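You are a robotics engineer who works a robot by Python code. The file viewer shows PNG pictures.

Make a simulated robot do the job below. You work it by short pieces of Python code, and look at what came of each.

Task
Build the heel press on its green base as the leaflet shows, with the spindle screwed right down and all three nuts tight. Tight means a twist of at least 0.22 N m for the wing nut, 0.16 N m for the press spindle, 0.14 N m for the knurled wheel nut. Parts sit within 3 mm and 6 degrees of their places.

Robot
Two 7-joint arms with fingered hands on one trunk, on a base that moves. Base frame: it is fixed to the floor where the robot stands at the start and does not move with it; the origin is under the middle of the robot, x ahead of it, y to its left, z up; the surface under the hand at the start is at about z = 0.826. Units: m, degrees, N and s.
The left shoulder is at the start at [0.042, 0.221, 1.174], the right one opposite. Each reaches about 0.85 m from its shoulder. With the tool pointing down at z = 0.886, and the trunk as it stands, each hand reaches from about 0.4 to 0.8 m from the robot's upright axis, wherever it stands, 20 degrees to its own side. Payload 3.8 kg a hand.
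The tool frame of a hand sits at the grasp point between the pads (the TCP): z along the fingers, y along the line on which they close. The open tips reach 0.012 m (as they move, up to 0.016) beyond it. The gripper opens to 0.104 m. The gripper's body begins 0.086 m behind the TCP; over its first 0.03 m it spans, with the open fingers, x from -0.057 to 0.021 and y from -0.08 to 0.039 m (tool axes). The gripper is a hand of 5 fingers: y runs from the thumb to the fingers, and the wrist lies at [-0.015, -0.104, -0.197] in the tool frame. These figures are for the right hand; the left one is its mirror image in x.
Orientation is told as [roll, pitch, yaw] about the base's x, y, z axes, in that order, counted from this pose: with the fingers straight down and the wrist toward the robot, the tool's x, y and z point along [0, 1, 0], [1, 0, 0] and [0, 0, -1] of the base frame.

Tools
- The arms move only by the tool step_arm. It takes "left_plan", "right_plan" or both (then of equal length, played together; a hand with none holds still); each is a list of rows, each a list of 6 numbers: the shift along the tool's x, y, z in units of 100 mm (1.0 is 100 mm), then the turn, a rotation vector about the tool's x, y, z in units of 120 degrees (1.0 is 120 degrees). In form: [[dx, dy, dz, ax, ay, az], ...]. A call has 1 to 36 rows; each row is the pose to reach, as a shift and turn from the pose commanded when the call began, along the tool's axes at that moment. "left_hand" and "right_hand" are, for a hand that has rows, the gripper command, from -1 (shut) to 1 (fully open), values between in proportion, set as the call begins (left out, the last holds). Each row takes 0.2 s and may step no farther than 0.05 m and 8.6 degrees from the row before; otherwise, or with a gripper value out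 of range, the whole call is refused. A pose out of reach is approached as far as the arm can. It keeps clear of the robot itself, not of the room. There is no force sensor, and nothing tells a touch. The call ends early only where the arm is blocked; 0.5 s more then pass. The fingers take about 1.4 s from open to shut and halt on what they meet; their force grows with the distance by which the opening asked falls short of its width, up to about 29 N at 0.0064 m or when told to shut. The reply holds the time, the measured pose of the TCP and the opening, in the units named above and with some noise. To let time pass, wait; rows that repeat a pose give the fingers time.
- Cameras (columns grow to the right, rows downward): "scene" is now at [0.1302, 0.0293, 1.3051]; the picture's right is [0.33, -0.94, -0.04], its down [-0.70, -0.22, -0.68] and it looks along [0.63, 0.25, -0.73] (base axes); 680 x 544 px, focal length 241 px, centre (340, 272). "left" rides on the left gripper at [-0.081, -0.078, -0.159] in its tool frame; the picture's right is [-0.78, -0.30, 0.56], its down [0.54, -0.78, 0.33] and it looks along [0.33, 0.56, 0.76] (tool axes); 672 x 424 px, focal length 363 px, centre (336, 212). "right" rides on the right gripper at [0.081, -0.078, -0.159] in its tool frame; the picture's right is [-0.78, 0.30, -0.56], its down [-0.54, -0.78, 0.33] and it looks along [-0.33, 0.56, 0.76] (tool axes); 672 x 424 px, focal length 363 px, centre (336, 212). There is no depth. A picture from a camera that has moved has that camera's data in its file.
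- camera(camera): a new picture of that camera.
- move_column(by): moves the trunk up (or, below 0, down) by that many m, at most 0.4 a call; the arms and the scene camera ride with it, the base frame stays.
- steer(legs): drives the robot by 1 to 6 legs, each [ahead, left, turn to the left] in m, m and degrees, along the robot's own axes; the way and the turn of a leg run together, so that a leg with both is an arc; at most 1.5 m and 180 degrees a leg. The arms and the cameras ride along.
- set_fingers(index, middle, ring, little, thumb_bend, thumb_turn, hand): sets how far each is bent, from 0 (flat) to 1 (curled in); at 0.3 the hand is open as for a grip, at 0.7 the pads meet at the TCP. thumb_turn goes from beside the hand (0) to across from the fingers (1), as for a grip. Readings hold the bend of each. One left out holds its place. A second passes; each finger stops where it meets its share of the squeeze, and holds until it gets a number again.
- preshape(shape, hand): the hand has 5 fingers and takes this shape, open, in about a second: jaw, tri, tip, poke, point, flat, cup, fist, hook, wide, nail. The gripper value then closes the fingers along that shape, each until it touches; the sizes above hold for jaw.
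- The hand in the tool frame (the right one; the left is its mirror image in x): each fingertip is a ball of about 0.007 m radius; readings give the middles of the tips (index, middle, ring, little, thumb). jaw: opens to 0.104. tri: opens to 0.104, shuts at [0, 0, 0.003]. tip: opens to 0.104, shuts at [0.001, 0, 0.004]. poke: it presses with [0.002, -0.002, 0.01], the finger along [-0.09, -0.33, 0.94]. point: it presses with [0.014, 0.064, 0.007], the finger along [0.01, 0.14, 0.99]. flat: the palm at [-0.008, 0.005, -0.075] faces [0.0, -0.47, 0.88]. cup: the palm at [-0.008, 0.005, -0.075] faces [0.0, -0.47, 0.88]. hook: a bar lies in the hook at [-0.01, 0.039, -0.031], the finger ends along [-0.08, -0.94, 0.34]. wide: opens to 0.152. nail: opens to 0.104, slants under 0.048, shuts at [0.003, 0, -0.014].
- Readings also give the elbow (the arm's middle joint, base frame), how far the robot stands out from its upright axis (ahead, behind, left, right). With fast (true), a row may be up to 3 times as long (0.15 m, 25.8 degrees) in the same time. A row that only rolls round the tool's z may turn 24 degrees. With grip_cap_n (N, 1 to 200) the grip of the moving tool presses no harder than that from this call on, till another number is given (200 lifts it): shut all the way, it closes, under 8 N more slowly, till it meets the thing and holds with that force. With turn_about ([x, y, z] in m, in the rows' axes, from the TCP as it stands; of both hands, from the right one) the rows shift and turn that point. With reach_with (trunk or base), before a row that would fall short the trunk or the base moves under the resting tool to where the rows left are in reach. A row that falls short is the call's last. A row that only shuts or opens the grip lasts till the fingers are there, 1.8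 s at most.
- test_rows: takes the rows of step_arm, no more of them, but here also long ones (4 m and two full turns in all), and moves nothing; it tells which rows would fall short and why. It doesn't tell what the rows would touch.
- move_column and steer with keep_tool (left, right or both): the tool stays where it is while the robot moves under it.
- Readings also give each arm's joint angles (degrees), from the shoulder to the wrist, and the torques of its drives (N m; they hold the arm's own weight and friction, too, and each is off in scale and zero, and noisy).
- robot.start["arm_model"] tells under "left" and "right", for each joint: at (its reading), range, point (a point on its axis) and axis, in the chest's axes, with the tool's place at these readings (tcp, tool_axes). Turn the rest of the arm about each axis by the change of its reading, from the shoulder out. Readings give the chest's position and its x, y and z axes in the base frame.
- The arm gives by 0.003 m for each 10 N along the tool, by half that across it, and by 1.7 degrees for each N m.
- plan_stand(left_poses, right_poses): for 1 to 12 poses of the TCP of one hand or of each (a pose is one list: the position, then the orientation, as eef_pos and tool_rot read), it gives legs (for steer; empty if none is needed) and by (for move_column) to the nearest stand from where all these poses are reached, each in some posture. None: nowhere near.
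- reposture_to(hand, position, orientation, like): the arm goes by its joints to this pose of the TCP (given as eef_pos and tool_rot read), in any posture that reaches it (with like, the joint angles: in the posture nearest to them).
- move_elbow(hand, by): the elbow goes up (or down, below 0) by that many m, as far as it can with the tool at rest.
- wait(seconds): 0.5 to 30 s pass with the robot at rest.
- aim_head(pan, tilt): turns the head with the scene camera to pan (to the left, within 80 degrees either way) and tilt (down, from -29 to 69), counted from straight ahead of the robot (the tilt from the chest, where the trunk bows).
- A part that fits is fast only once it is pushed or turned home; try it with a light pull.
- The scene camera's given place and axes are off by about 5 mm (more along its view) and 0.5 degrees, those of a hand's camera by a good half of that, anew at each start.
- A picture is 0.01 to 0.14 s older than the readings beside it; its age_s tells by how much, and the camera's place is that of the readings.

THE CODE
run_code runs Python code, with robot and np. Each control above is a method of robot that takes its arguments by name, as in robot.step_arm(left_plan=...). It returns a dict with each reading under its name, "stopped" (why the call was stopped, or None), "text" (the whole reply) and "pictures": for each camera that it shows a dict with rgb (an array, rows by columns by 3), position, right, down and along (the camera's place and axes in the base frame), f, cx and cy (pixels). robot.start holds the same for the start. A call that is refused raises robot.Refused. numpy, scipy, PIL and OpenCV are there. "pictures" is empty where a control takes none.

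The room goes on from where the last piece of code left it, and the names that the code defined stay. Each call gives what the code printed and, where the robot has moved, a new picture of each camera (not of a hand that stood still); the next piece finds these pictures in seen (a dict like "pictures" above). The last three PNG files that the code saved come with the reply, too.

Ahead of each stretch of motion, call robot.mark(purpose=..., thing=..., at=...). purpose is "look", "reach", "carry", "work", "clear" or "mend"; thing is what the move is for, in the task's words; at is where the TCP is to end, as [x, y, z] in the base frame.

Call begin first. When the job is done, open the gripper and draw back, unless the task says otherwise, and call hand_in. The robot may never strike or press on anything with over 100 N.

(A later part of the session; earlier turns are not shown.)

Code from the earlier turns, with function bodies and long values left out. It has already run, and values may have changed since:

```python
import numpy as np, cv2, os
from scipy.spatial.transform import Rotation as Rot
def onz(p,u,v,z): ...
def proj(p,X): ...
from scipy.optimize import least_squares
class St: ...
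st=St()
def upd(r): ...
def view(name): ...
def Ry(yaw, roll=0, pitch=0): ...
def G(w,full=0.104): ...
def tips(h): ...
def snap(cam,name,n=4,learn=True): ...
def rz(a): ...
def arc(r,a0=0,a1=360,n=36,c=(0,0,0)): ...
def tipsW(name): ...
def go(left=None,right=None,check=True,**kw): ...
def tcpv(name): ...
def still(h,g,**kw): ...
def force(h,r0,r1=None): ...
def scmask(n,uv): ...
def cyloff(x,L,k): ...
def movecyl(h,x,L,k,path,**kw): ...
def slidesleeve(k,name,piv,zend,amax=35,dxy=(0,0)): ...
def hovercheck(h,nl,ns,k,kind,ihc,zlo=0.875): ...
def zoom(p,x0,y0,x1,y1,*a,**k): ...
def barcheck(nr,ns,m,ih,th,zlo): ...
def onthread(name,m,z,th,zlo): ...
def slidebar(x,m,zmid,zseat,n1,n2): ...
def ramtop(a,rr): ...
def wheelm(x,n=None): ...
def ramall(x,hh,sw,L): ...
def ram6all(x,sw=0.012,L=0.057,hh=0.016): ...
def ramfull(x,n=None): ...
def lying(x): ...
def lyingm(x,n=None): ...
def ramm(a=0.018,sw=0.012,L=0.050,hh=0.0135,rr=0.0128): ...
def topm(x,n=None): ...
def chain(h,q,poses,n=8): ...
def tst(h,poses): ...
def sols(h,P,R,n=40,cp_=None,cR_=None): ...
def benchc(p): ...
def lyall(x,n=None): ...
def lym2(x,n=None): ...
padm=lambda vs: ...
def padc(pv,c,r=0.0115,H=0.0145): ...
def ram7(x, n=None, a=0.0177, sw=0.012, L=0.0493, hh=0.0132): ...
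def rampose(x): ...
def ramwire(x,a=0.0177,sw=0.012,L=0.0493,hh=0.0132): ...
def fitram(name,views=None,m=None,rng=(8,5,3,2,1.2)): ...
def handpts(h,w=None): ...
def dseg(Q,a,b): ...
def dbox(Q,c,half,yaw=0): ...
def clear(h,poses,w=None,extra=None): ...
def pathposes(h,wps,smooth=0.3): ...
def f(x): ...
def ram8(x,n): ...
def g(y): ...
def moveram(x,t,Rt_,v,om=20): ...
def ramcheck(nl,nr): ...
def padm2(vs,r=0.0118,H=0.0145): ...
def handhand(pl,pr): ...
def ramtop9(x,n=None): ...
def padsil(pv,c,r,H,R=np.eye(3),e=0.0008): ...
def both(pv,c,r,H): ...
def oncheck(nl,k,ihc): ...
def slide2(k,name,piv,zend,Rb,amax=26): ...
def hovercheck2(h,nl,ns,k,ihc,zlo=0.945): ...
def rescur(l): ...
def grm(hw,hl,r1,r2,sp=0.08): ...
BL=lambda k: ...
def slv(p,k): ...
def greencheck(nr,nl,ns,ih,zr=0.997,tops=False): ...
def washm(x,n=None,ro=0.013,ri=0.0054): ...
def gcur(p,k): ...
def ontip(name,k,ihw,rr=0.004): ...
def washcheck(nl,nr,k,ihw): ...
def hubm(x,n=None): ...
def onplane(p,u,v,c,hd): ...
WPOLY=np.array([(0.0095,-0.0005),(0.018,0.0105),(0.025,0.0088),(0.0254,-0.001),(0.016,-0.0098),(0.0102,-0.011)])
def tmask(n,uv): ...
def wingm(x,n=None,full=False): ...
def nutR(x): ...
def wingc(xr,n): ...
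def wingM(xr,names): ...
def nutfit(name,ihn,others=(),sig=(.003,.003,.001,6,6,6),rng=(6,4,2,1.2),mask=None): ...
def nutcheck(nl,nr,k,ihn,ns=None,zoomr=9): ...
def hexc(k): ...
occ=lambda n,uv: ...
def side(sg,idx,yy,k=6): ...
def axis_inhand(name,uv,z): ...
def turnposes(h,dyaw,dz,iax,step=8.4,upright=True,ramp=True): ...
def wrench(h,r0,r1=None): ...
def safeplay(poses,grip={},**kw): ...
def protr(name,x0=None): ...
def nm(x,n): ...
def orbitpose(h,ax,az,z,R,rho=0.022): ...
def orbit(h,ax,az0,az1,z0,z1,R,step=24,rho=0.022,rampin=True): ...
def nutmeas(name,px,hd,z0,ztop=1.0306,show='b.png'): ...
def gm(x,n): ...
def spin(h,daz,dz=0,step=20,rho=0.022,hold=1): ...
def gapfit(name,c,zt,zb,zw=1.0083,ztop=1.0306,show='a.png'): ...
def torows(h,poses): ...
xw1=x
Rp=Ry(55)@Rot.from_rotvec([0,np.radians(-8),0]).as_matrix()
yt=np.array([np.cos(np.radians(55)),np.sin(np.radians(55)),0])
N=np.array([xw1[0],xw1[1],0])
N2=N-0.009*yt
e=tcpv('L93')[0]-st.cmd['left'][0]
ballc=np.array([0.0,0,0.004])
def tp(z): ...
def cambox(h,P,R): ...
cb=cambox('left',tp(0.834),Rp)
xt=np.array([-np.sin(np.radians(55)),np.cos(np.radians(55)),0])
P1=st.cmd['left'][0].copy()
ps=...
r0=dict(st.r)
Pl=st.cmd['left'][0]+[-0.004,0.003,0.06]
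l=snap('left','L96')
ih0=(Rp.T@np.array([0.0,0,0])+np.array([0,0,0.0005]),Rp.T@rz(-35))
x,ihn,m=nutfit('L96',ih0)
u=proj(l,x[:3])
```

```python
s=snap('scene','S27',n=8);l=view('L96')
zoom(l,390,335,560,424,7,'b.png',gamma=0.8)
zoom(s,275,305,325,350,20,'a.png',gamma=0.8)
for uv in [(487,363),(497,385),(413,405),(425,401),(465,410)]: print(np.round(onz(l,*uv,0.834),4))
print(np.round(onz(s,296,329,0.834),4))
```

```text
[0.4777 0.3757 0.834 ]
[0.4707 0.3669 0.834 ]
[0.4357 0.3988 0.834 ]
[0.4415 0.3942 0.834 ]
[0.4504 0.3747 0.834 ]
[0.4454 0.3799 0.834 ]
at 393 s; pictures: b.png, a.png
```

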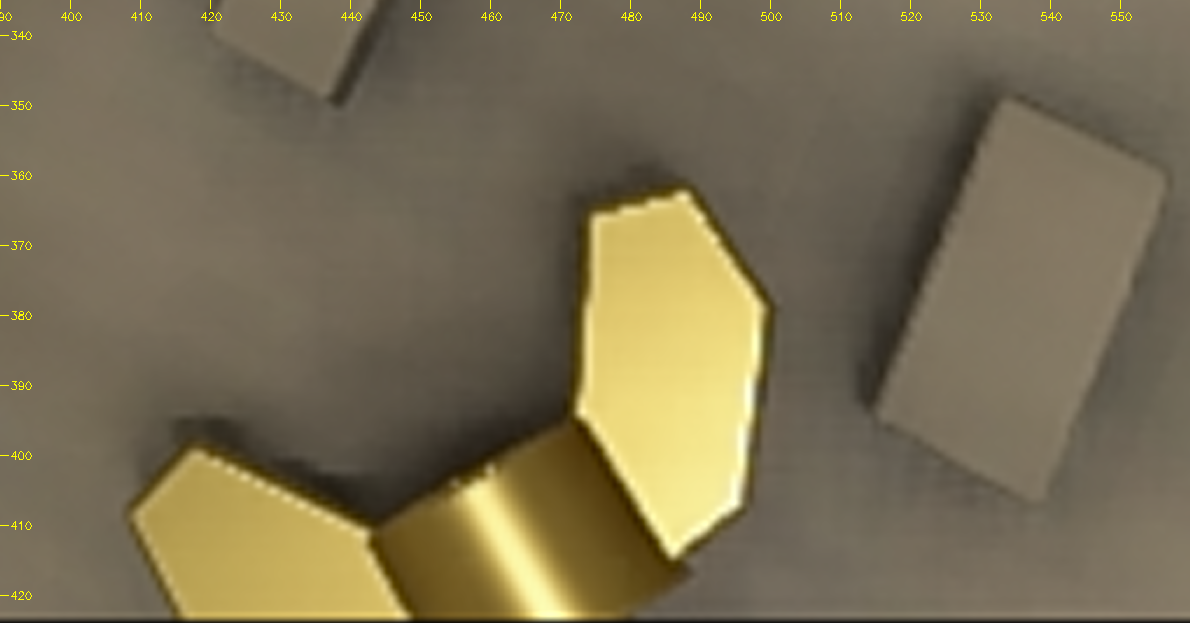

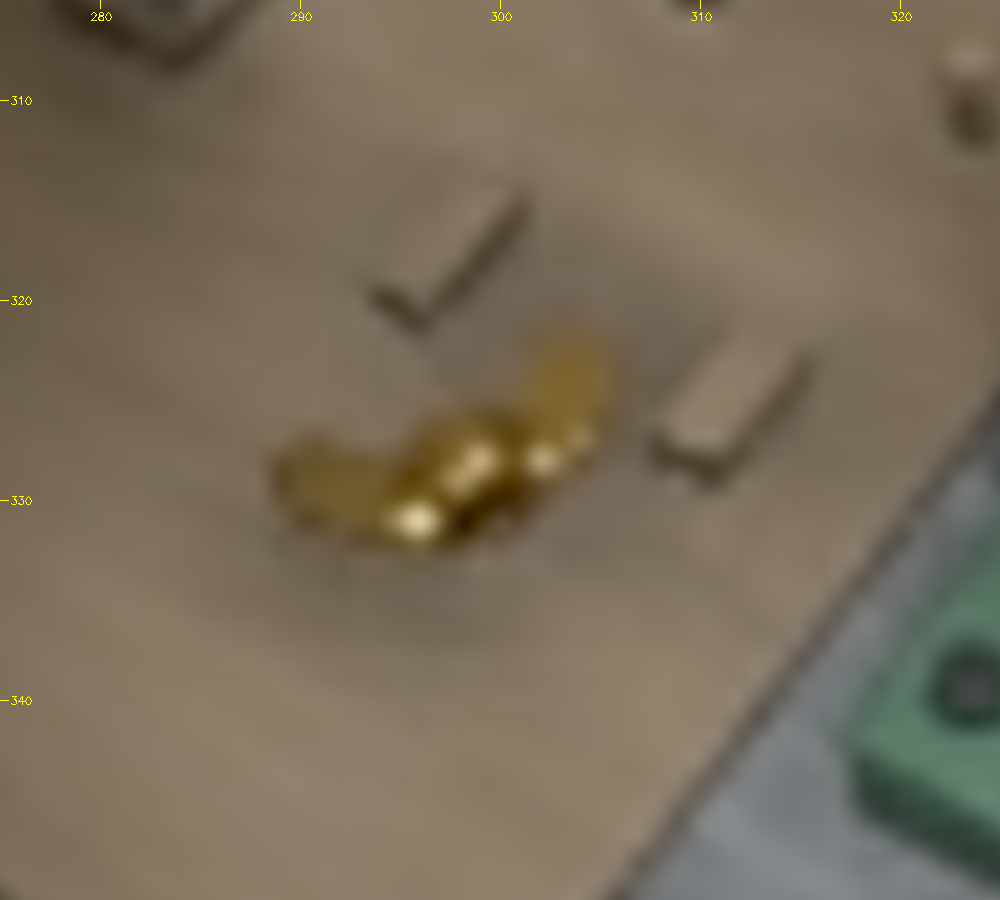

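```python
l=view('L96')
# wing corners (upper face), nut frame: x along the wings, y normal to them, z up the axis
obs=[((9.9,-0.3),(472.3,394),1),((18,10.5),(474.3,365.3),1),((25,8.8),(488,362),1),((25.4,-1),(499.5,379),1),((16,-9.8),(495.7,407.5),1),((10.0,-11),(486,415),1),
     ((9.9,-0.3),(443,411.5),-1),((18,10.5),(417.8,398.5),-1),((25,8.8),(408.5,408.3),-1)]
def lyR(x): # heading of axis, roll about axis, pitch of the axis
    a=np.radians(x[3]);z=np.array([np.cos(a),np.sin(a),0]);xx=np.array([np.sin(a),-np.cos(a),0]);R=np.stack([xx,np.cross(z,xx),z],1)
    return R@Rot.from_euler('xz',[x[5],x[4]],degrees=True).as_matrix()
def f(x):
    R=lyR(x);sy=np.sign(R[2,1]);o=[]
    for (r_,z_),uv,sg in obs: o+=list(proj(l,np.array(x[:3])+R@np.array([sg*r_,sy*1.7,z_])/1000)-uv)
    return np.r_[o,(x[2]-0.8365)/0.002]
sol=least_squares(f,[0.453,0.38,0.8365,62,0,0],x_scale=[.001,.001,.001,1,1,1]);xl=sol.x;print(np.round(xl,4),np.round(sol.fun,1));R=lyR(xl);print(np.round(R,2))
def nutwire(c,R): return [arc(0.01,c=(0,0,z))@R.T+c for z in (0,-0.012)]+[np.array([[sg*a,np.sign(R[2,1])*0.0017,b] for a,b in WPOLY])@R.T+c for sg in (1,-1)]
zoom(l,390,335,560,424,7,'b.png',gamma=0.8,marks=nutwire(xl[:3],R))
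zoom(view('S27'),275,305,325,350,20,'a.png',gamma=0.8,marks=nutwire(xl[:3],R))
for sg in (1,-1): print(np.round(xl[:3]+R@[sg*0.0252,0,0.004],4))
print([np.round(onz(l,*uv,0.835),4) for uv in [(533.5,349),(556,360),(538,406),(515,394.5)]])
```

```text
[ 0.452   0.3792  0.8377 61.7313 -1.3468  1.3453] [ 1.1 -0.5 -0.3  0.6 -0.7  0.4  0.6  1.1 -0.4 -1.2  0.5 -0.5 -1.6  0.2
  0.2  0.2  0.6 -0.3  0.6]
[[ 0.88  0.03  0.47]
 [-0.47  0.01  0.88]
 [ 0.02 -1.    0.02]]
[0.476  0.3708 0.8384]
[0.4317 0.3946 0.8372]
[array([0.4967, 0.3596, 0.835 ]), array([0.4973, 0.3489, 0.835 ]), array([0.4729, 0.3472, 0.835 ]), array([0.4716, 0.3579, 0.835 ])]
at 393 s; pictures: b.png, a.png
```

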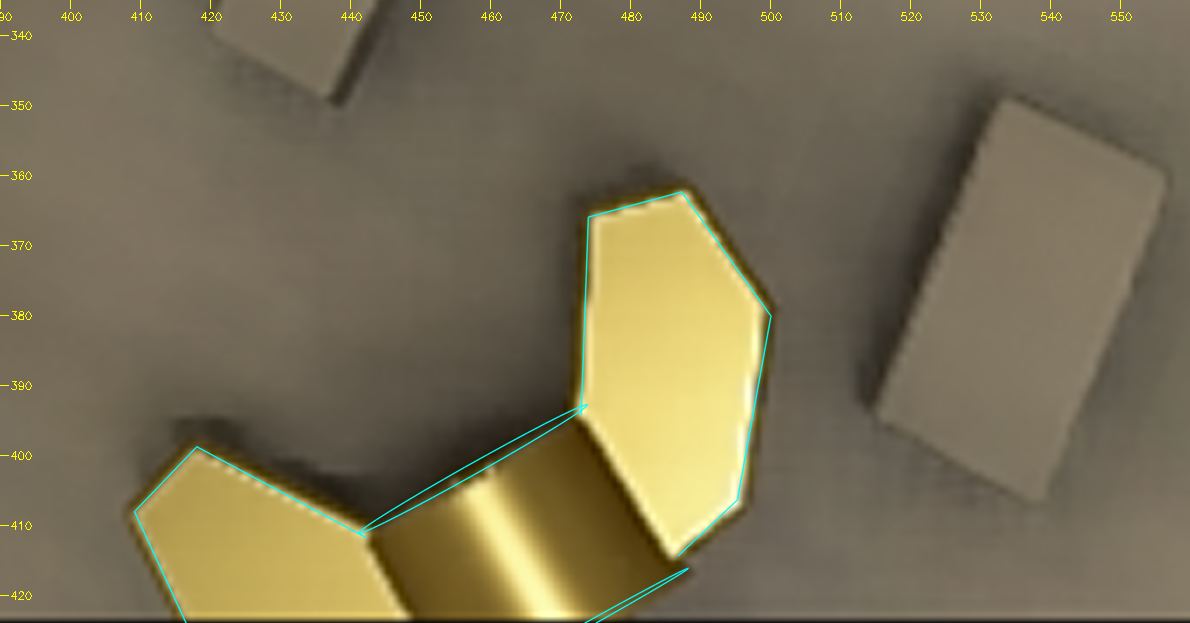

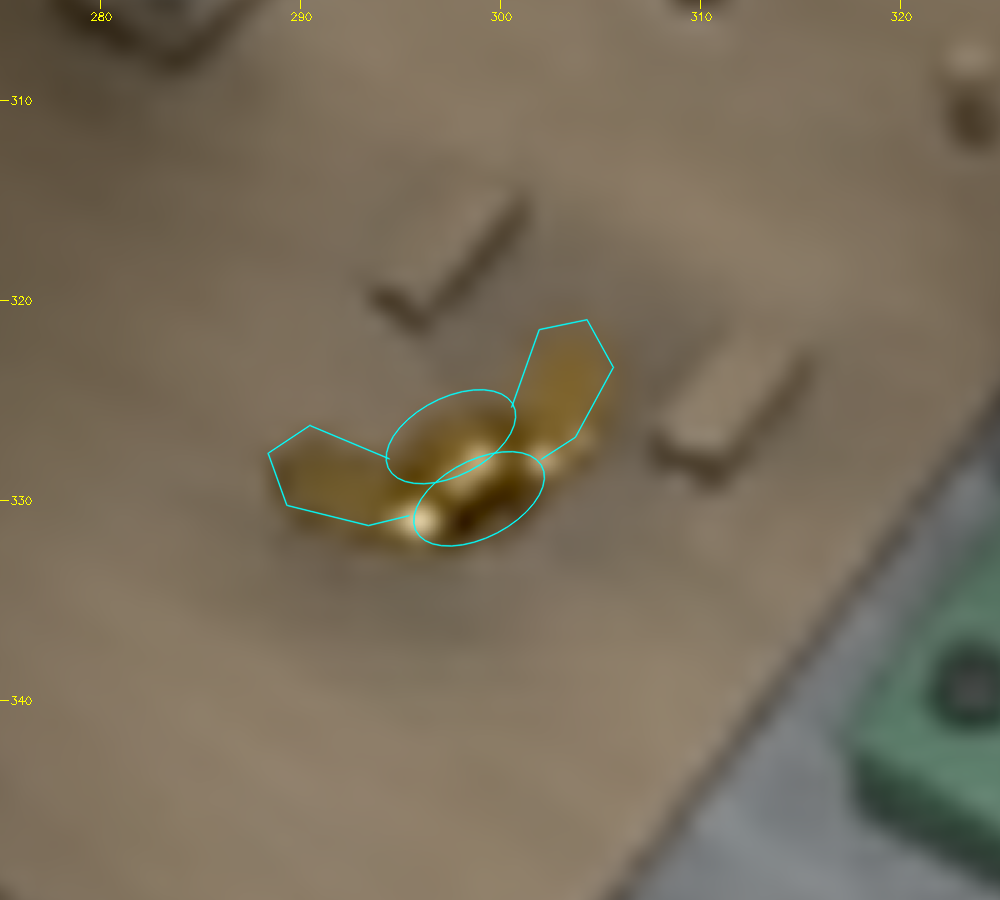

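```python
ua=-np.array([np.cos(np.radians(61.7)),np.sin(np.radians(61.7)),0])   # toward the nut's base
axr=np.cross([0,0,1],ua)   # rotation about this tips the top toward ua
fd=np.array([0.09,-0.33,0.94])
for yaw,lean in [(0,19),(15,16),(-15,24),(25,14)]:
    Rf=Rot.from_rotvec(-axr*np.radians(lean)).as_matrix()@Ry(yaw);d=Rf@fd
    ball=np.array([0.452,0.3792,0.8365])-ua*0.0046;Pf=ball-Rf@st.poketip['left'];Pe=Pf+ua*0.027+[0,0,0.007]
    cb=np.vstack([cambox('left',Pf,Rf),cambox('left',Pe,Rf)])
    print(yaw,'slant fwd %.0f side %.0f'%(np.degrees(np.arctan2(d@ua,-d[2])),np.degrees(np.arctan2(d@axr,-d[2]))),'cam clear',{k:round(f(cb).min()*1000) for k,f in st.obs.items() if k in('green','blue','postL')})
    cp=np.array(st.r['chest position']);cRm=np.array(st.r['chest axes']).T
    chain('left',np.array(st.r['left_joint angles']),[st.cmd['left'],(Pf+[0,0,0.03],Rf),(Pe,Rf)],n=6)
```

```text
0 slant fwd 24 side -21 cam clear {'postL': 116, 'blue': 126, 'green': 96}
[0.457 0.387 0.867] [  76.   68. -110.   90.  103.  -26.    1.] e 0.0000 a 0.01 elbow [0.113 0.482 1.252]
[0.444 0.363 0.844] [  74.   67. -113.   93.   96.  -22.    8.] e 0.0000 a 0.00 elbow [0.116 0.48  1.247]
15 slant fwd 26 side -19 cam clear {'postL': 83, 'blue': 102, 'green': 64}
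[0.456 0.388 0.868] [  83.   68. -118.   98.   68.  -28.   47.] e 0.0000 a 0.00 elbow [0.115 0.483 1.264]
[0.443 0.364 0.845] [  78.   67. -117.  100.   58.  -27.   58.] e 0.0000 a 0.00 elbow [0.118 0.481 1.254]
-15 slant fwd 23 side -22 cam clear {'postL': 147, 'blue': 153, 'green': 128}
[0.458 0.387 0.867] [ 63.  65. -94.  78. 128. -39. -37.] e 0.0000 a 0.00 elbow [0.12  0.474 1.224]
[0.445 0.363 0.844] [ 60.  65. -95.  81. 127. -34. -36.] e 0.0000 a 0.00 elbow [0.117 0.473 1.218]
25 slant fwd 27 side -17 cam clear {'postL': 62, 'blue': 89, 'green': 44}
[0.455 0.388 0.868] [  81.   68. -115.  101.   54.  -36.   68.] e 0.0000 a 0.00 elbow [0.117 0.482 1.262]
[0.442 0.364 0.845] [  77.   66. -115.  103.   45.  -36.   77.] e 0.0000 a 0.00 elbow [0.121 0.48  1.251]
at 393 s; pictures: none, as the robot has not moved
```

```python
robot.mark(purpose='mend',thing='wing nut',at=[0.443,0.364,0.845])
upd(robot.preshape(shape='poke',hand='left'))
Rf=Rot.from_rotvec(-axr*np.radians(16)).as_matrix()@Ry(25)
hole=np.array([0.452,0.3792,0.8365])
ball=hole-ua*0.012+[0,0,0.018]
go(left=[(ball-Rf@st.poketip['left'],Rf,0.06)],grip_cap_n=200)
tips('left')
l=snap('left','L97')
u=proj(l,hole);zoom(l,u[0]-70,u[1]-70,u[0]+70,u[1]+70,7,'b.png',gamma=0.7,marks=nutwire(xl[:3],lyR(xl))+[tipsW('L97')[0]])
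print(tipsW('L97')[0],ball)
```

```text
t=396.7 stopped=None
 left pos [0.4586 0.3972 0.8574] rot [-9.8, 12.9, 23.9] w 0.0000 err(mm) [-0.1  2.7  1.6] (deg) [-0.1  0.1  0. ]
   q [79.9, 65.6, -115.8, 96.0, 60.1, -33.0, 62.7] tq [11.54, 1.67, 7.83, 0.37, -0.08, 0.28, 0.03] elbow [0.1275, 0.4785, 1.2636]
 TEXT: ["left joints allow a turn about the tool's z of: [10.0, -140.0]"]
left poke w 0.0 bend [0.71, 0.93, 0.95, 0.96, 1.0, 1.0] tips [[-0.0022, 0.0013, 0.0032], [0.0084, -0.0048, -0.0466], [0.025, -0.0074, -0.0549], [0.037, -0.0086, -0.0607], [-0.0062, -0.0035, -0.0407]]
[0.46107408 0.39367086 0.85341812] [0.45768906 0.38976573 0.8545    ]
at 397 s; pictures: scene, left, b.png
```

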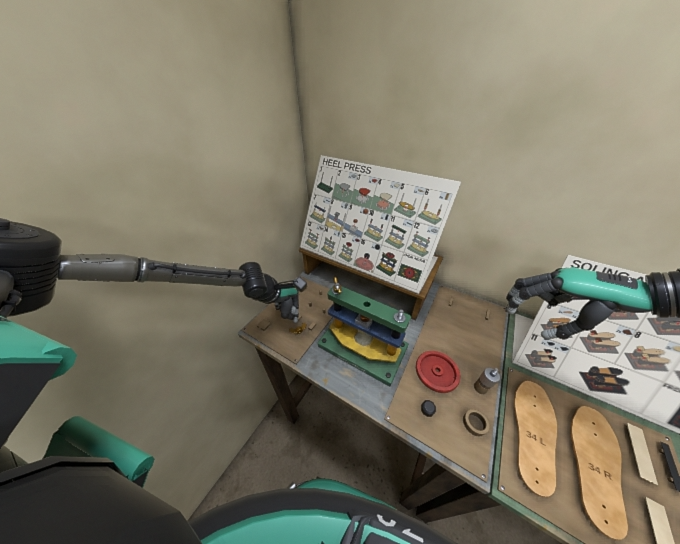

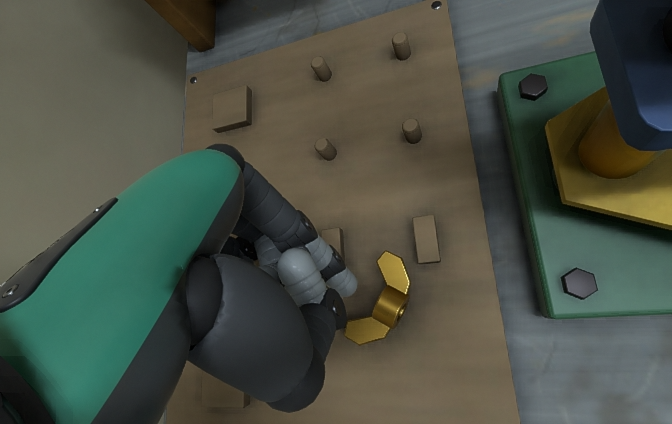

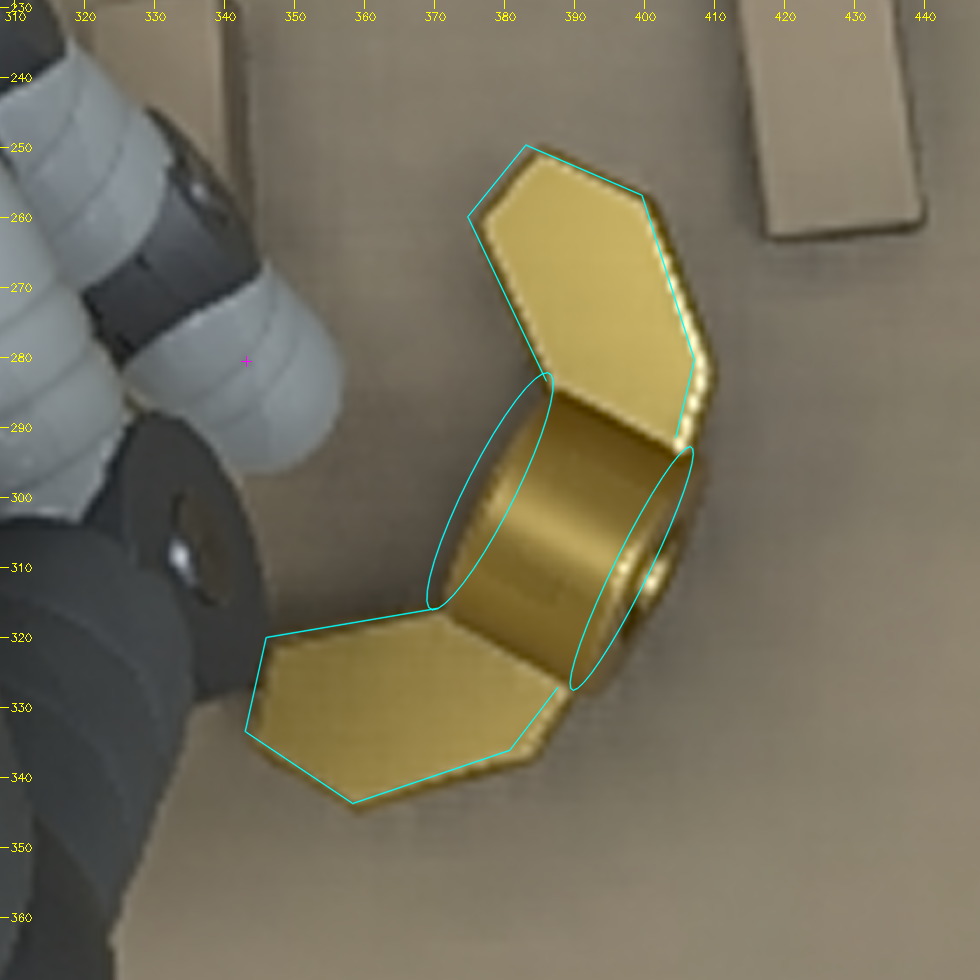

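```python
l=view('L97')
ob2=[((18,10.5),(377,261),1),((25,8.8),(385,250.5),1),((25.4,-1),(400,257.5),1),((16,-9.8),(408.5,281),1),((9.9,-0.3),(387,283.5),1),((9.9,-0.3),(371,316.3),-1),((18,10.5),(347.5,321),-1),((25,8.8),(344.7,333.5),-1),((25.4,-1),(359,343.8),-1),((16,-9.8),(382,337),-1)]
def f2(x):
    R=lyR(x);sy=np.sign(R[2,1]);o=[]
    for (r_,z_),uv,sg in ob2: o+=list(proj(l,np.array(x[:3])+R@np.array([sg*r_,sy*1.7,z_])/1000)-uv)
    return np.r_[o,(x[2]-0.8365)/0.001,x[4]/2,x[5]/1]
sol=least_squares(f2,xl,x_scale=[.001,.001,.001,1,1,1]);x2=sol.x;print(np.round(x2,4),np.round(sol.fun,1))
tipP=np.array([-0.0027,-0.0005,0.003]);e=tcpv('L97')[0]-st.cmd['left'][0];print(e)
ua=-np.array([np.cos(np.radians(x2[3])),np.sin(np.radians(x2[3])),0])
piv=x2[:3]+ua*0.012-[0,0,0.010]
def bp(u,h): return (piv+ua*u+[0,0,h]-Rf@tipP-e,Rf)
ps=[bp(-0.0235,0.023),bp(-0.022,0.017),bp(-0.021,0.012),bp(-0.0195,0.0103),bp(-0.0175,0.010),bp(-0.0158,0.010)]
for el in np.linspace(31,119,12)[1:]:
    ps.append(bp(0.0008-0.0191*np.cos(np.radians(el)),0.0191*np.sin(np.radians(el))))
ps+=[ps[-1]]
print(np.round(ps[0][0]-st.cmd['left'][0],4))
r0=dict(st.r)
safeplay({'left':ps});tips('left');print(force('left',r0))
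l=snap('left','L98');s=snap('scene','S28')
u=proj(l,piv+ua*0.01+[0,0,0.012]);zoom(l,u[0]-70,u[1]-70,u[0]+70,u[1]+70,7,'b.png',gamma=0.7)
zoom(s,275,305,325,350,20,'a.png',gamma=0.8)
```

```text
[ 0.4516  0.3788  0.8363 61.7079 -0.2468 -0.1329] [-0.7 -0.2 -0.4  0.1  1.   0.2 -0.2  0.   0.3 -0.3  0.1  0.5 -0.1 -0.6
 -0.4  0.3  0.5  0.3 -0.2 -0.4 -0.2 -0.1 -0.1]
[0.00065496 0.00142935 0.00064058]
[-0.0026 -0.0037 -0.0047]
t=400.4 stopped=None
 left pos [0.4406 0.3641 0.8445] rot [-9.8, 12.8, 24.0] w 0.0000 err(mm) [ 0.4  2.9 -0.2] (deg) [-0.1 -0.   0.1]
   q [78.6, 66.0, -117.2, 102.2, 49.4, -34.6, 74.4] tq [11.29, 2.0, 7.32, 0.2, -0.05, 0.36, 0.0] elbow [0.1245, 0.4803, 1.255]
 TEXT: ["left joints allow a turn about the tool's z of: [20.0, -160.0]"]
left poke w 0.0 bend [0.71, 0.93, 0.95, 0.96, 1.0, 1.0] tips [[-0.0034, 0.001, 0.0039], [0.0084, -0.0048, -0.0466], [0.025, -0.0074, -0.0549], [0.037, -0.0086, -0.0607], [-0.0062, -0.0035, -0.0407]]
[-0.3  0.1  1. ]
at 400 s; pictures: scene, left, b.png, a.png
```

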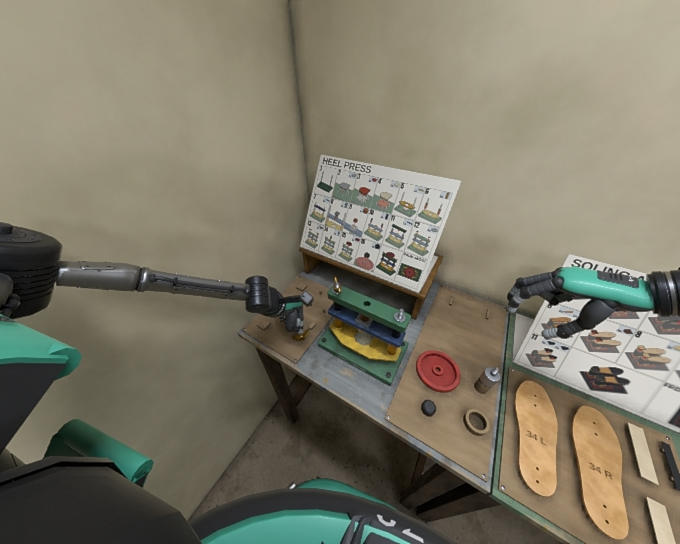

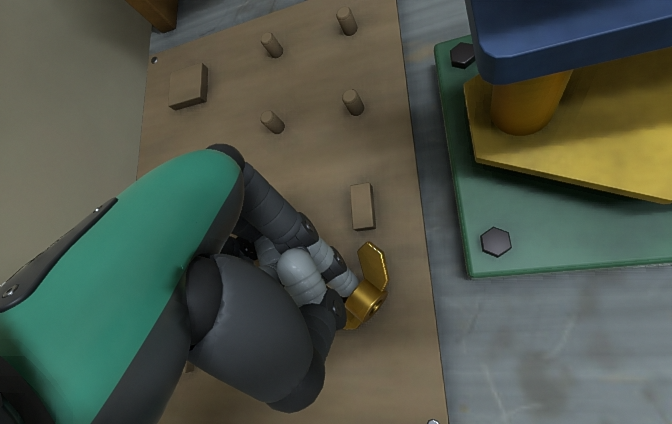

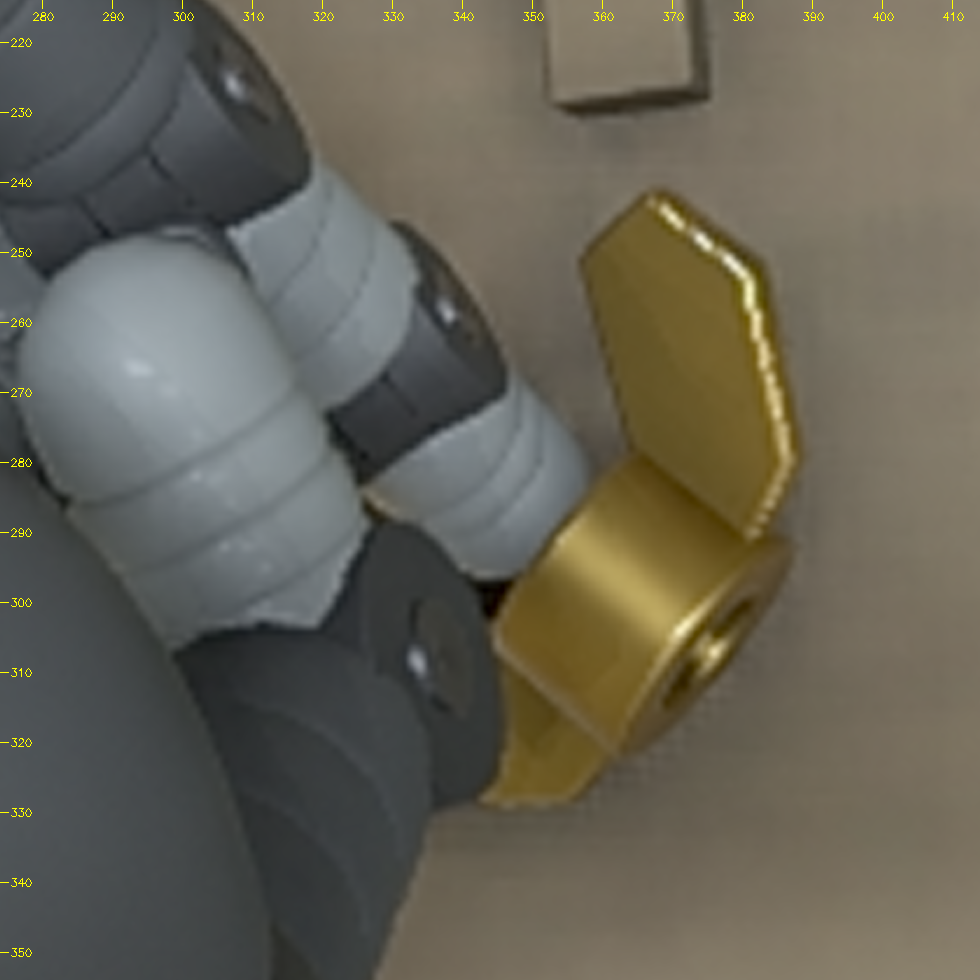

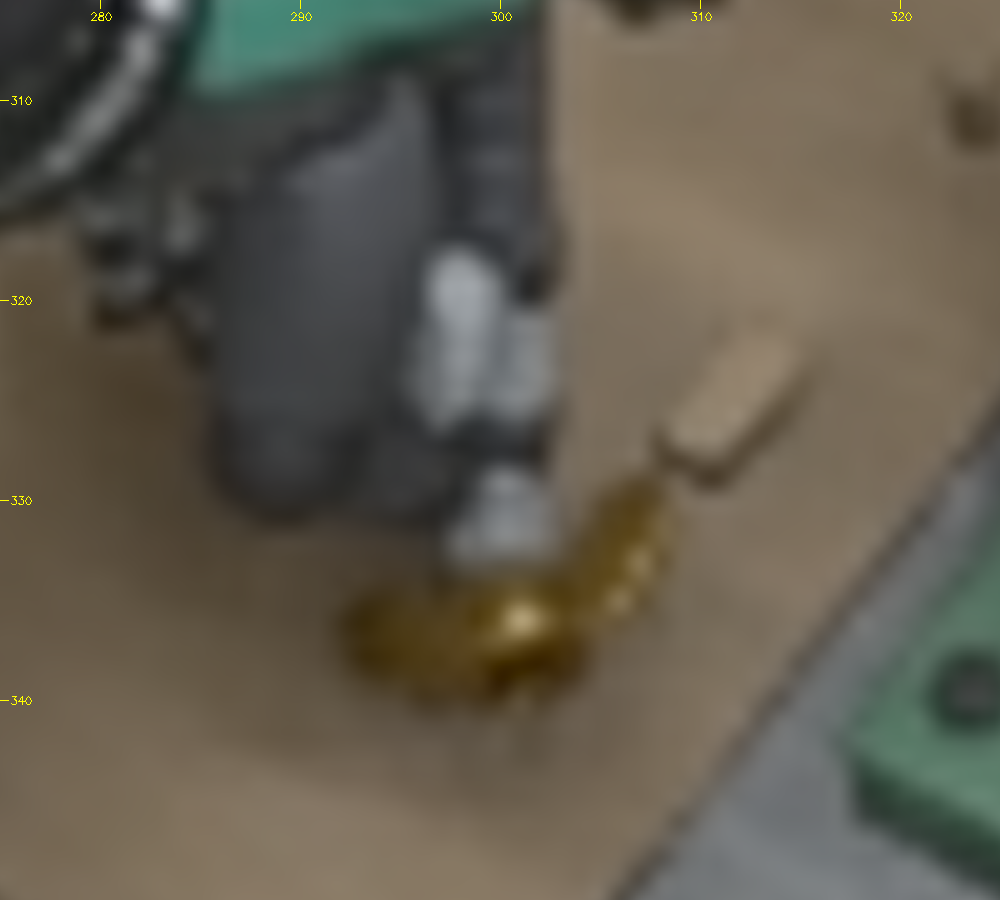

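```python
l=view('L98')
ob3=[((18,10.5),(357.3,251),1),((25,8.8),(367,241.5),1),((25.4,-1),(381,253),1),((16,-9.8),(386.5,280),1),((9.9,-0.3),(365,279),1),((10.0,-11),(381,290.5),1),((9.9,-0.3),(345,306),-1),((10.0,-11),(361.3,320.7),-1),((16,-9.8),(354.5,328),-1)]
def f3(x):
    R=lyR(x);sy=np.sign(R[2,1]);o=[]
    for (r_,z_),uv,sg in ob3: o+=list(proj(l,np.array(x[:3])+R@np.array([sg*r_,sy*1.7,z_])/1000)-uv)
    return np.r_[o,(x[2]-0.8365)/0.001,x[5]/5]
sol=least_squares(f3,[0.438,0.355,0.8365,50,0,0],x_scale=[.001,.001,.001,1,1,1]);x3=sol.x;print(np.round(x3,4),np.round(sol.fun,1));R=lyR(x3)
for sg in (1,-1): print(np.round(x3[:3]+R@[sg*0.0252,0,0.004],4))
u=proj(l,x3[:3]);zoom(l,u[0]-70,u[1]-70,u[0]+70,u[1]+70,7,'b.png',gamma=0.7,marks=nutwire(x3[:3],R))
zoom(view('S28'),275,305,325,350,20,'a.png',gamma=0.8,marks=nutwire(x3[:3],R))
print([np.round(onz(l,*uv,z),4) for uv,z in [((441,370),0.8265),((433,421),0.8265),((467,270),0.845),((471,278),0.825)]])
```

```text
[  0.4378   0.3535   0.8367  49.8977 -18.2424  -0.3928] [-0.3  0.3 -0.6  0.7  0.9  0.5 -0.6 -0.2  0.  -1.9  0.4  0.3  1.   0.5
 -0.   0.1 -0.8 -0.2  0.2 -0.1]
[0.4587 0.3411 0.8445]
[0.422  0.372  0.8288]
[array([0.4006, 0.3146, 0.8265]), array([0.378 , 0.3198, 0.8265]), array([0.4461, 0.299 , 0.845 ]), array([0.444 , 0.2973, 0.825 ])]
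at 400 s; pictures: b.png, a.png
```

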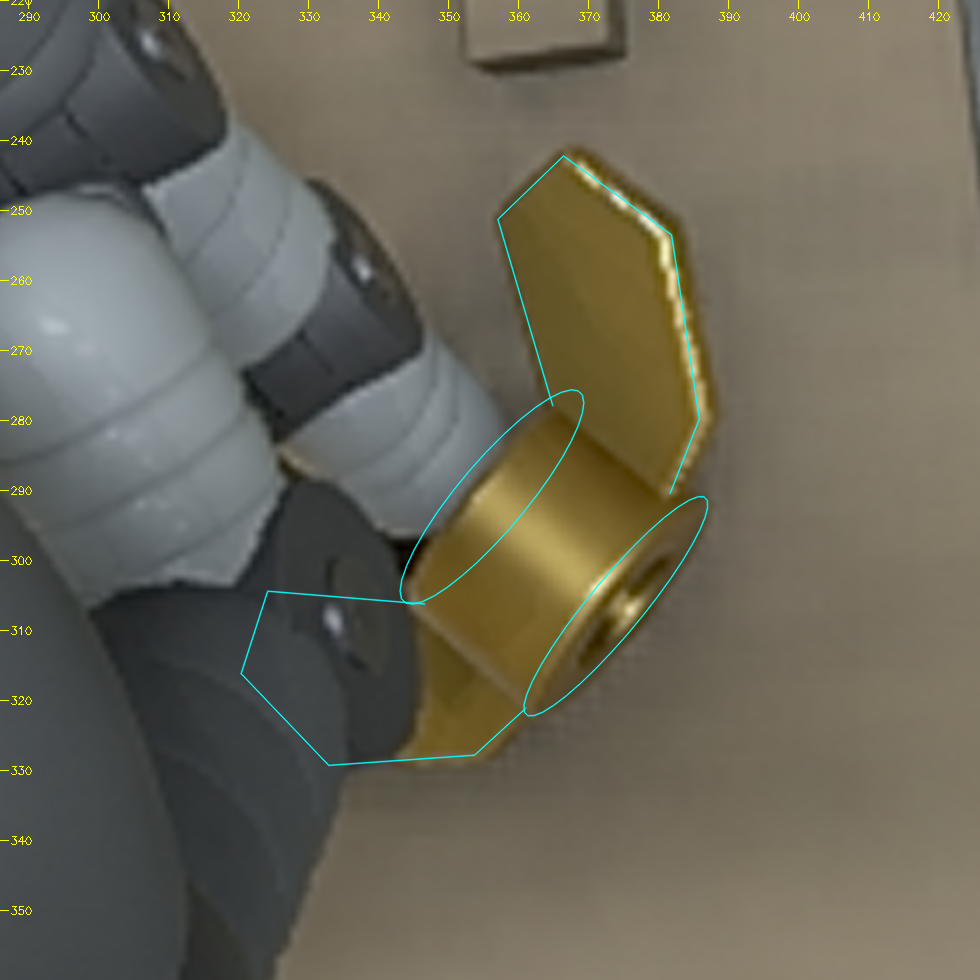

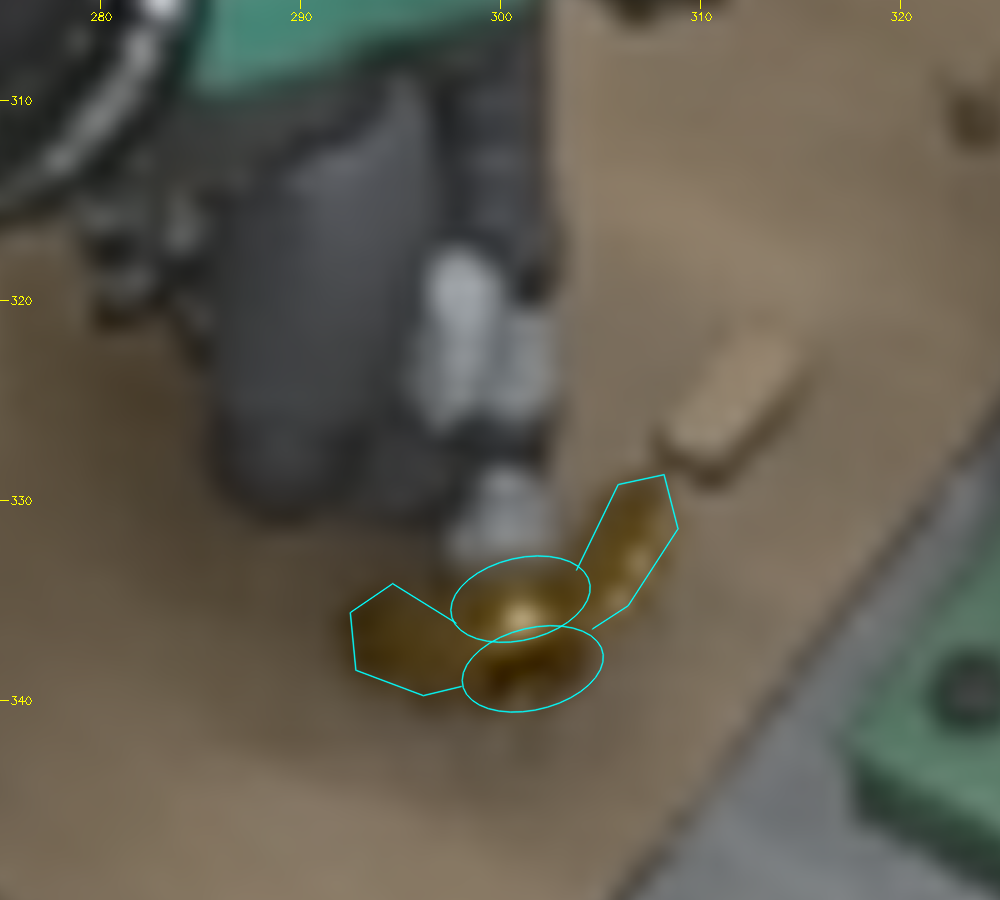

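```python
ua=-np.array([np.cos(np.radians(x3[3])),np.sin(np.radians(x3[3])),0])
piv=x3[:3]+ua*0.012-[0,0,0.010]
tipP=np.array([-0.0030,0.0,0.0033]);e=tcpv('L98')[0]-st.cmd['left'][0];print(e)
bnow=tcpv('L98')[0]+Rf@tipP-piv;print('ball u,lat,h',bnow@ua*1000,bnow@np.cross([0,0,1],ua)*1000,bnow[2]*1000)
ps=[bp(-0.0205,0.021),bp(-0.019,0.028),bp(-0.012,0.0305),bp(-0.005,0.030),bp(-0.003,0.0285),bp(-0.003,0.027),bp(-0.003,0.0258),bp(-0.003,0.0258)]
r0=dict(st.r)
safeplay({'left':ps});tips('left');print(force('left',r0))
l=snap('left','L99')
bnow=tcpv('L99')[0]+Rf@tipP-piv;print('ball u,lat,h',bnow@ua*1000,bnow@np.cross([0,0,1],ua)*1000,bnow[2]*1000)
u=proj(l,x3[:3]);zoom(l,u[0]-60,u[1]-60,u[0]+70,u[1]+60,8,'b.png',gamma=0.7,marks=nutwire(x3[:3],lyR(x3)))
s=snap('scene','S29');zoom(s,275,305,325,350,20,'a.png',gamma=0.8)
```

```text
[ 0.00106429  0.0006063  -0.00181432]
ball u,lat,h -18.546555960648554 0.18675866337828226 13.572065304771508
t=402.4 stopped=None
 left pos [0.4296 0.3499 0.8558] rot [-9.8, 12.8, 24.0] w 0.0000 err(mm) [-0.4  0.4 -1.2] (deg) [-0.1 -0.   0.1]
   q [78.9, 68.4, -116.2, 107.2, 47.1, -37.5, 76.3] tq [10.41, 1.44, 7.01, 0.32, -0.14, 0.37, 0.07] elbow [0.1124, 0.4814, 1.2579]
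 TEXT: ["left joints allow a turn about the tool's z of: [20.0, -150.0]"]
left poke w 0.0 bend [0.71, 0.93, 0.95, 0.96, 1.0, 1.0] tips [[-0.0034, 0.001, 0.0039], [0.0084, -0.0048, -0.0466], [0.025, -0.0074, -0.0549], [0.037, -0.0086, -0.0607], [-0.0062, -0.0035, -0.0407]]
[-1.5  0.5  3.1]
ball u,lat,h -2.210421928450854 -0.7441506913857177 28.86438757470966
at 402 s; pictures: scene, left, b.png, a.png
```

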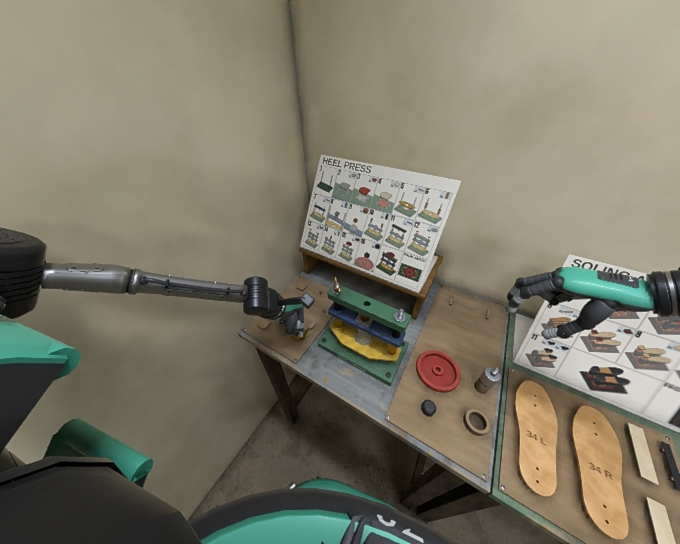

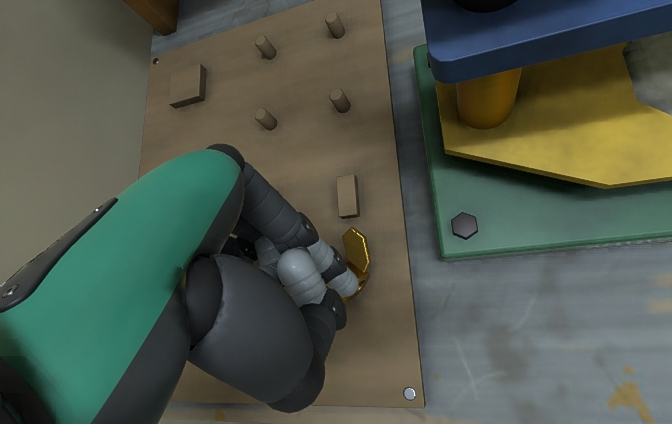

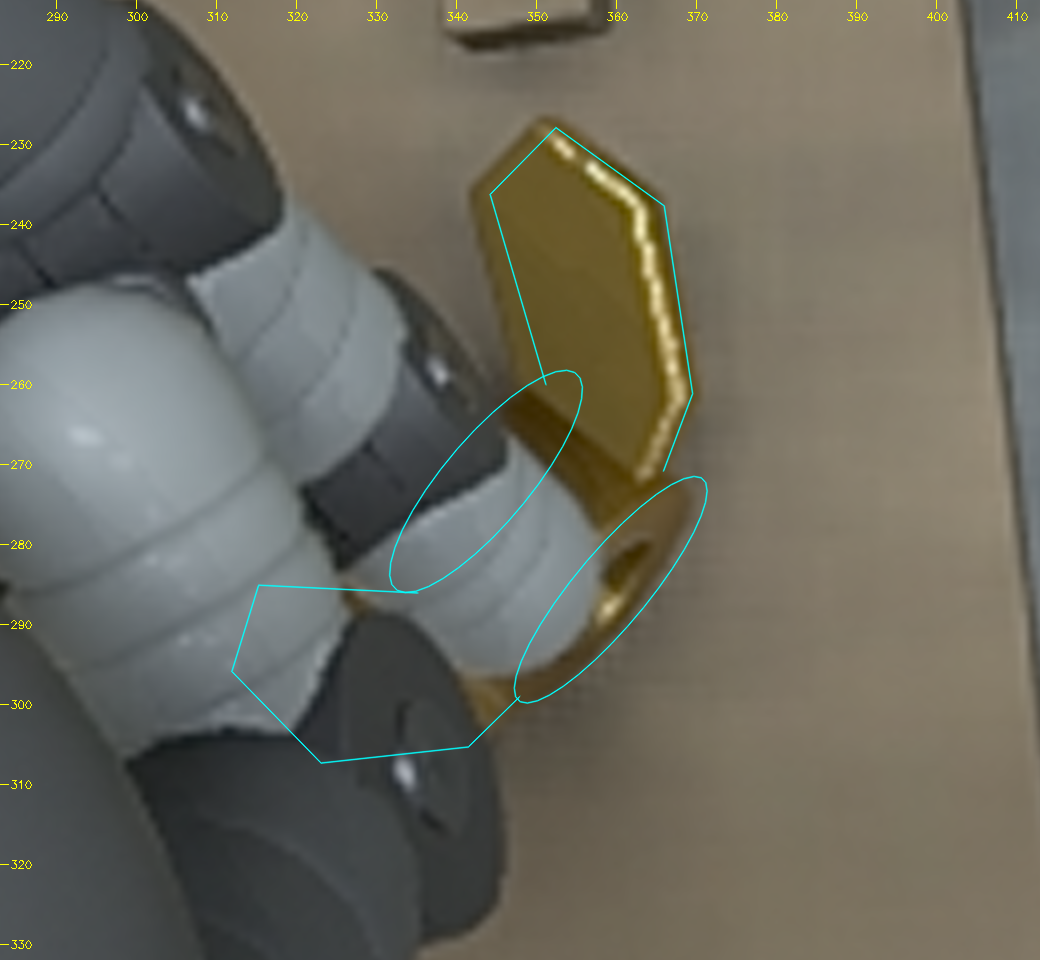

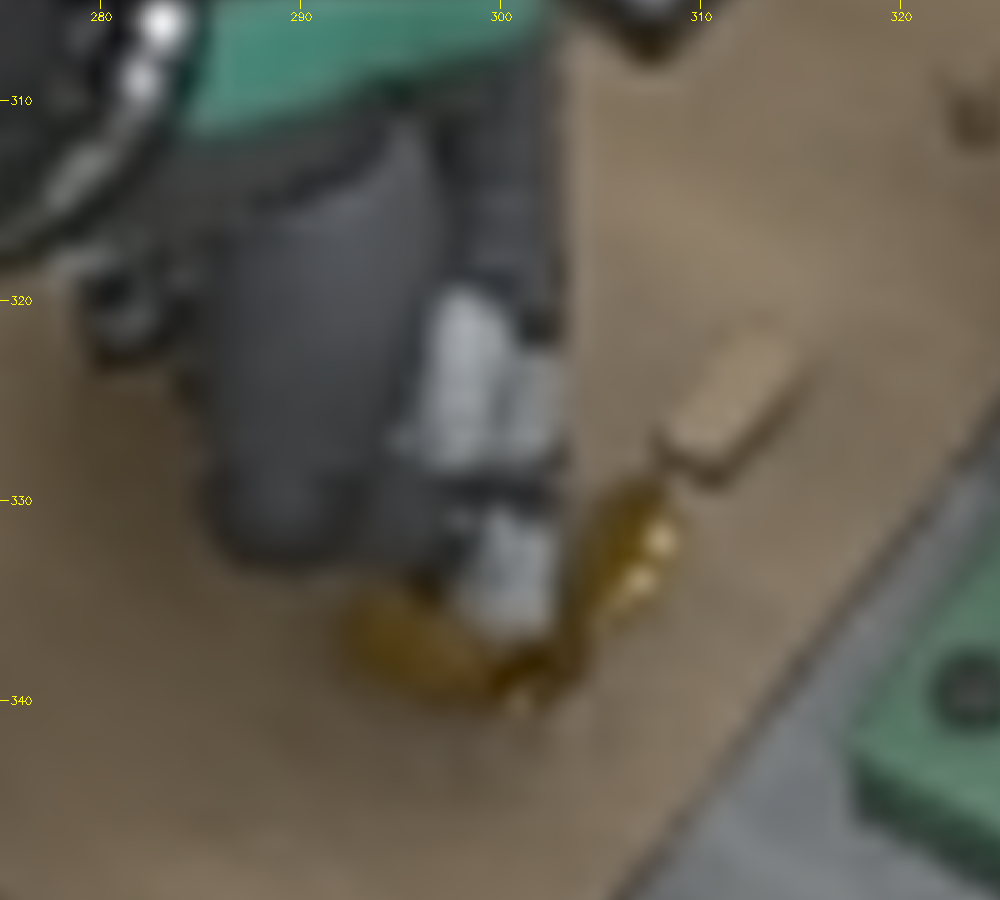

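```python
print(st.r['t'],st.cmd['left'][0])
r1=dict(st.r)
Pn=st.cmd['left'][0]+[0,0,-0.0018]
safeplay({'left':[(Pn,Rf),(Pn,Rf)]});tips('left');print(force('left',r1),force('left',r0))
l=snap('left','L100')
bnow=tcpv('L100')[0]+Rf@tipP-piv;print('ball u,lat,h',bnow@ua*1000,bnow@np.cross([0,0,1],ua)*1000,bnow[2]*1000)
u=proj(l,x3[:3]);zoom(l,u[0]-60,u[1]-60,u[0]+70,u[1]+60,8,'b.png',gamma=0.7,marks=nutwire(x3[:3],lyR(x3)))
```

```text
402.4 [0.43003557 0.34946477 0.85695835]
t=403.1 stopped=None
 left pos [0.4295 0.35   0.8562] rot [-9.8, 12.8, 24.0] w 0.0000 err(mm) [-0.5  0.5  1. ] (deg) [-0.1 -0.   0.1]
   q [78.7, 68.3, -116.2, 107.0, 46.9, -37.4, 76.4] tq [10.54, 2.42, 7.07, 1.02, -0.16, 0.23, 0.07] elbow [0.1122, 0.483, 1.2603]
 TEXT: ["left joints allow a turn about the tool's z of: [20.0, -150.0]"]
left poke w 0.0 bend [0.71, 0.93, 0.95, 0.96, 1.0, 1.0] tips [[-0.0022, -0.0002, 0.0034], [0.0084, -0.0048, -0.0466], [0.025, -0.0074, -0.0549], [0.037, -0.0086, -0.0607], [-0.0062, -0.0035, -0.0407]]
[ 2.3 -0.3 -3.4] [ 0.8  0.2 -0.2]
ball u,lat,h -1.4063154271765015 -0.4621671290992471 26.568907304814758
at 403 s; pictures: scene, b.png
```

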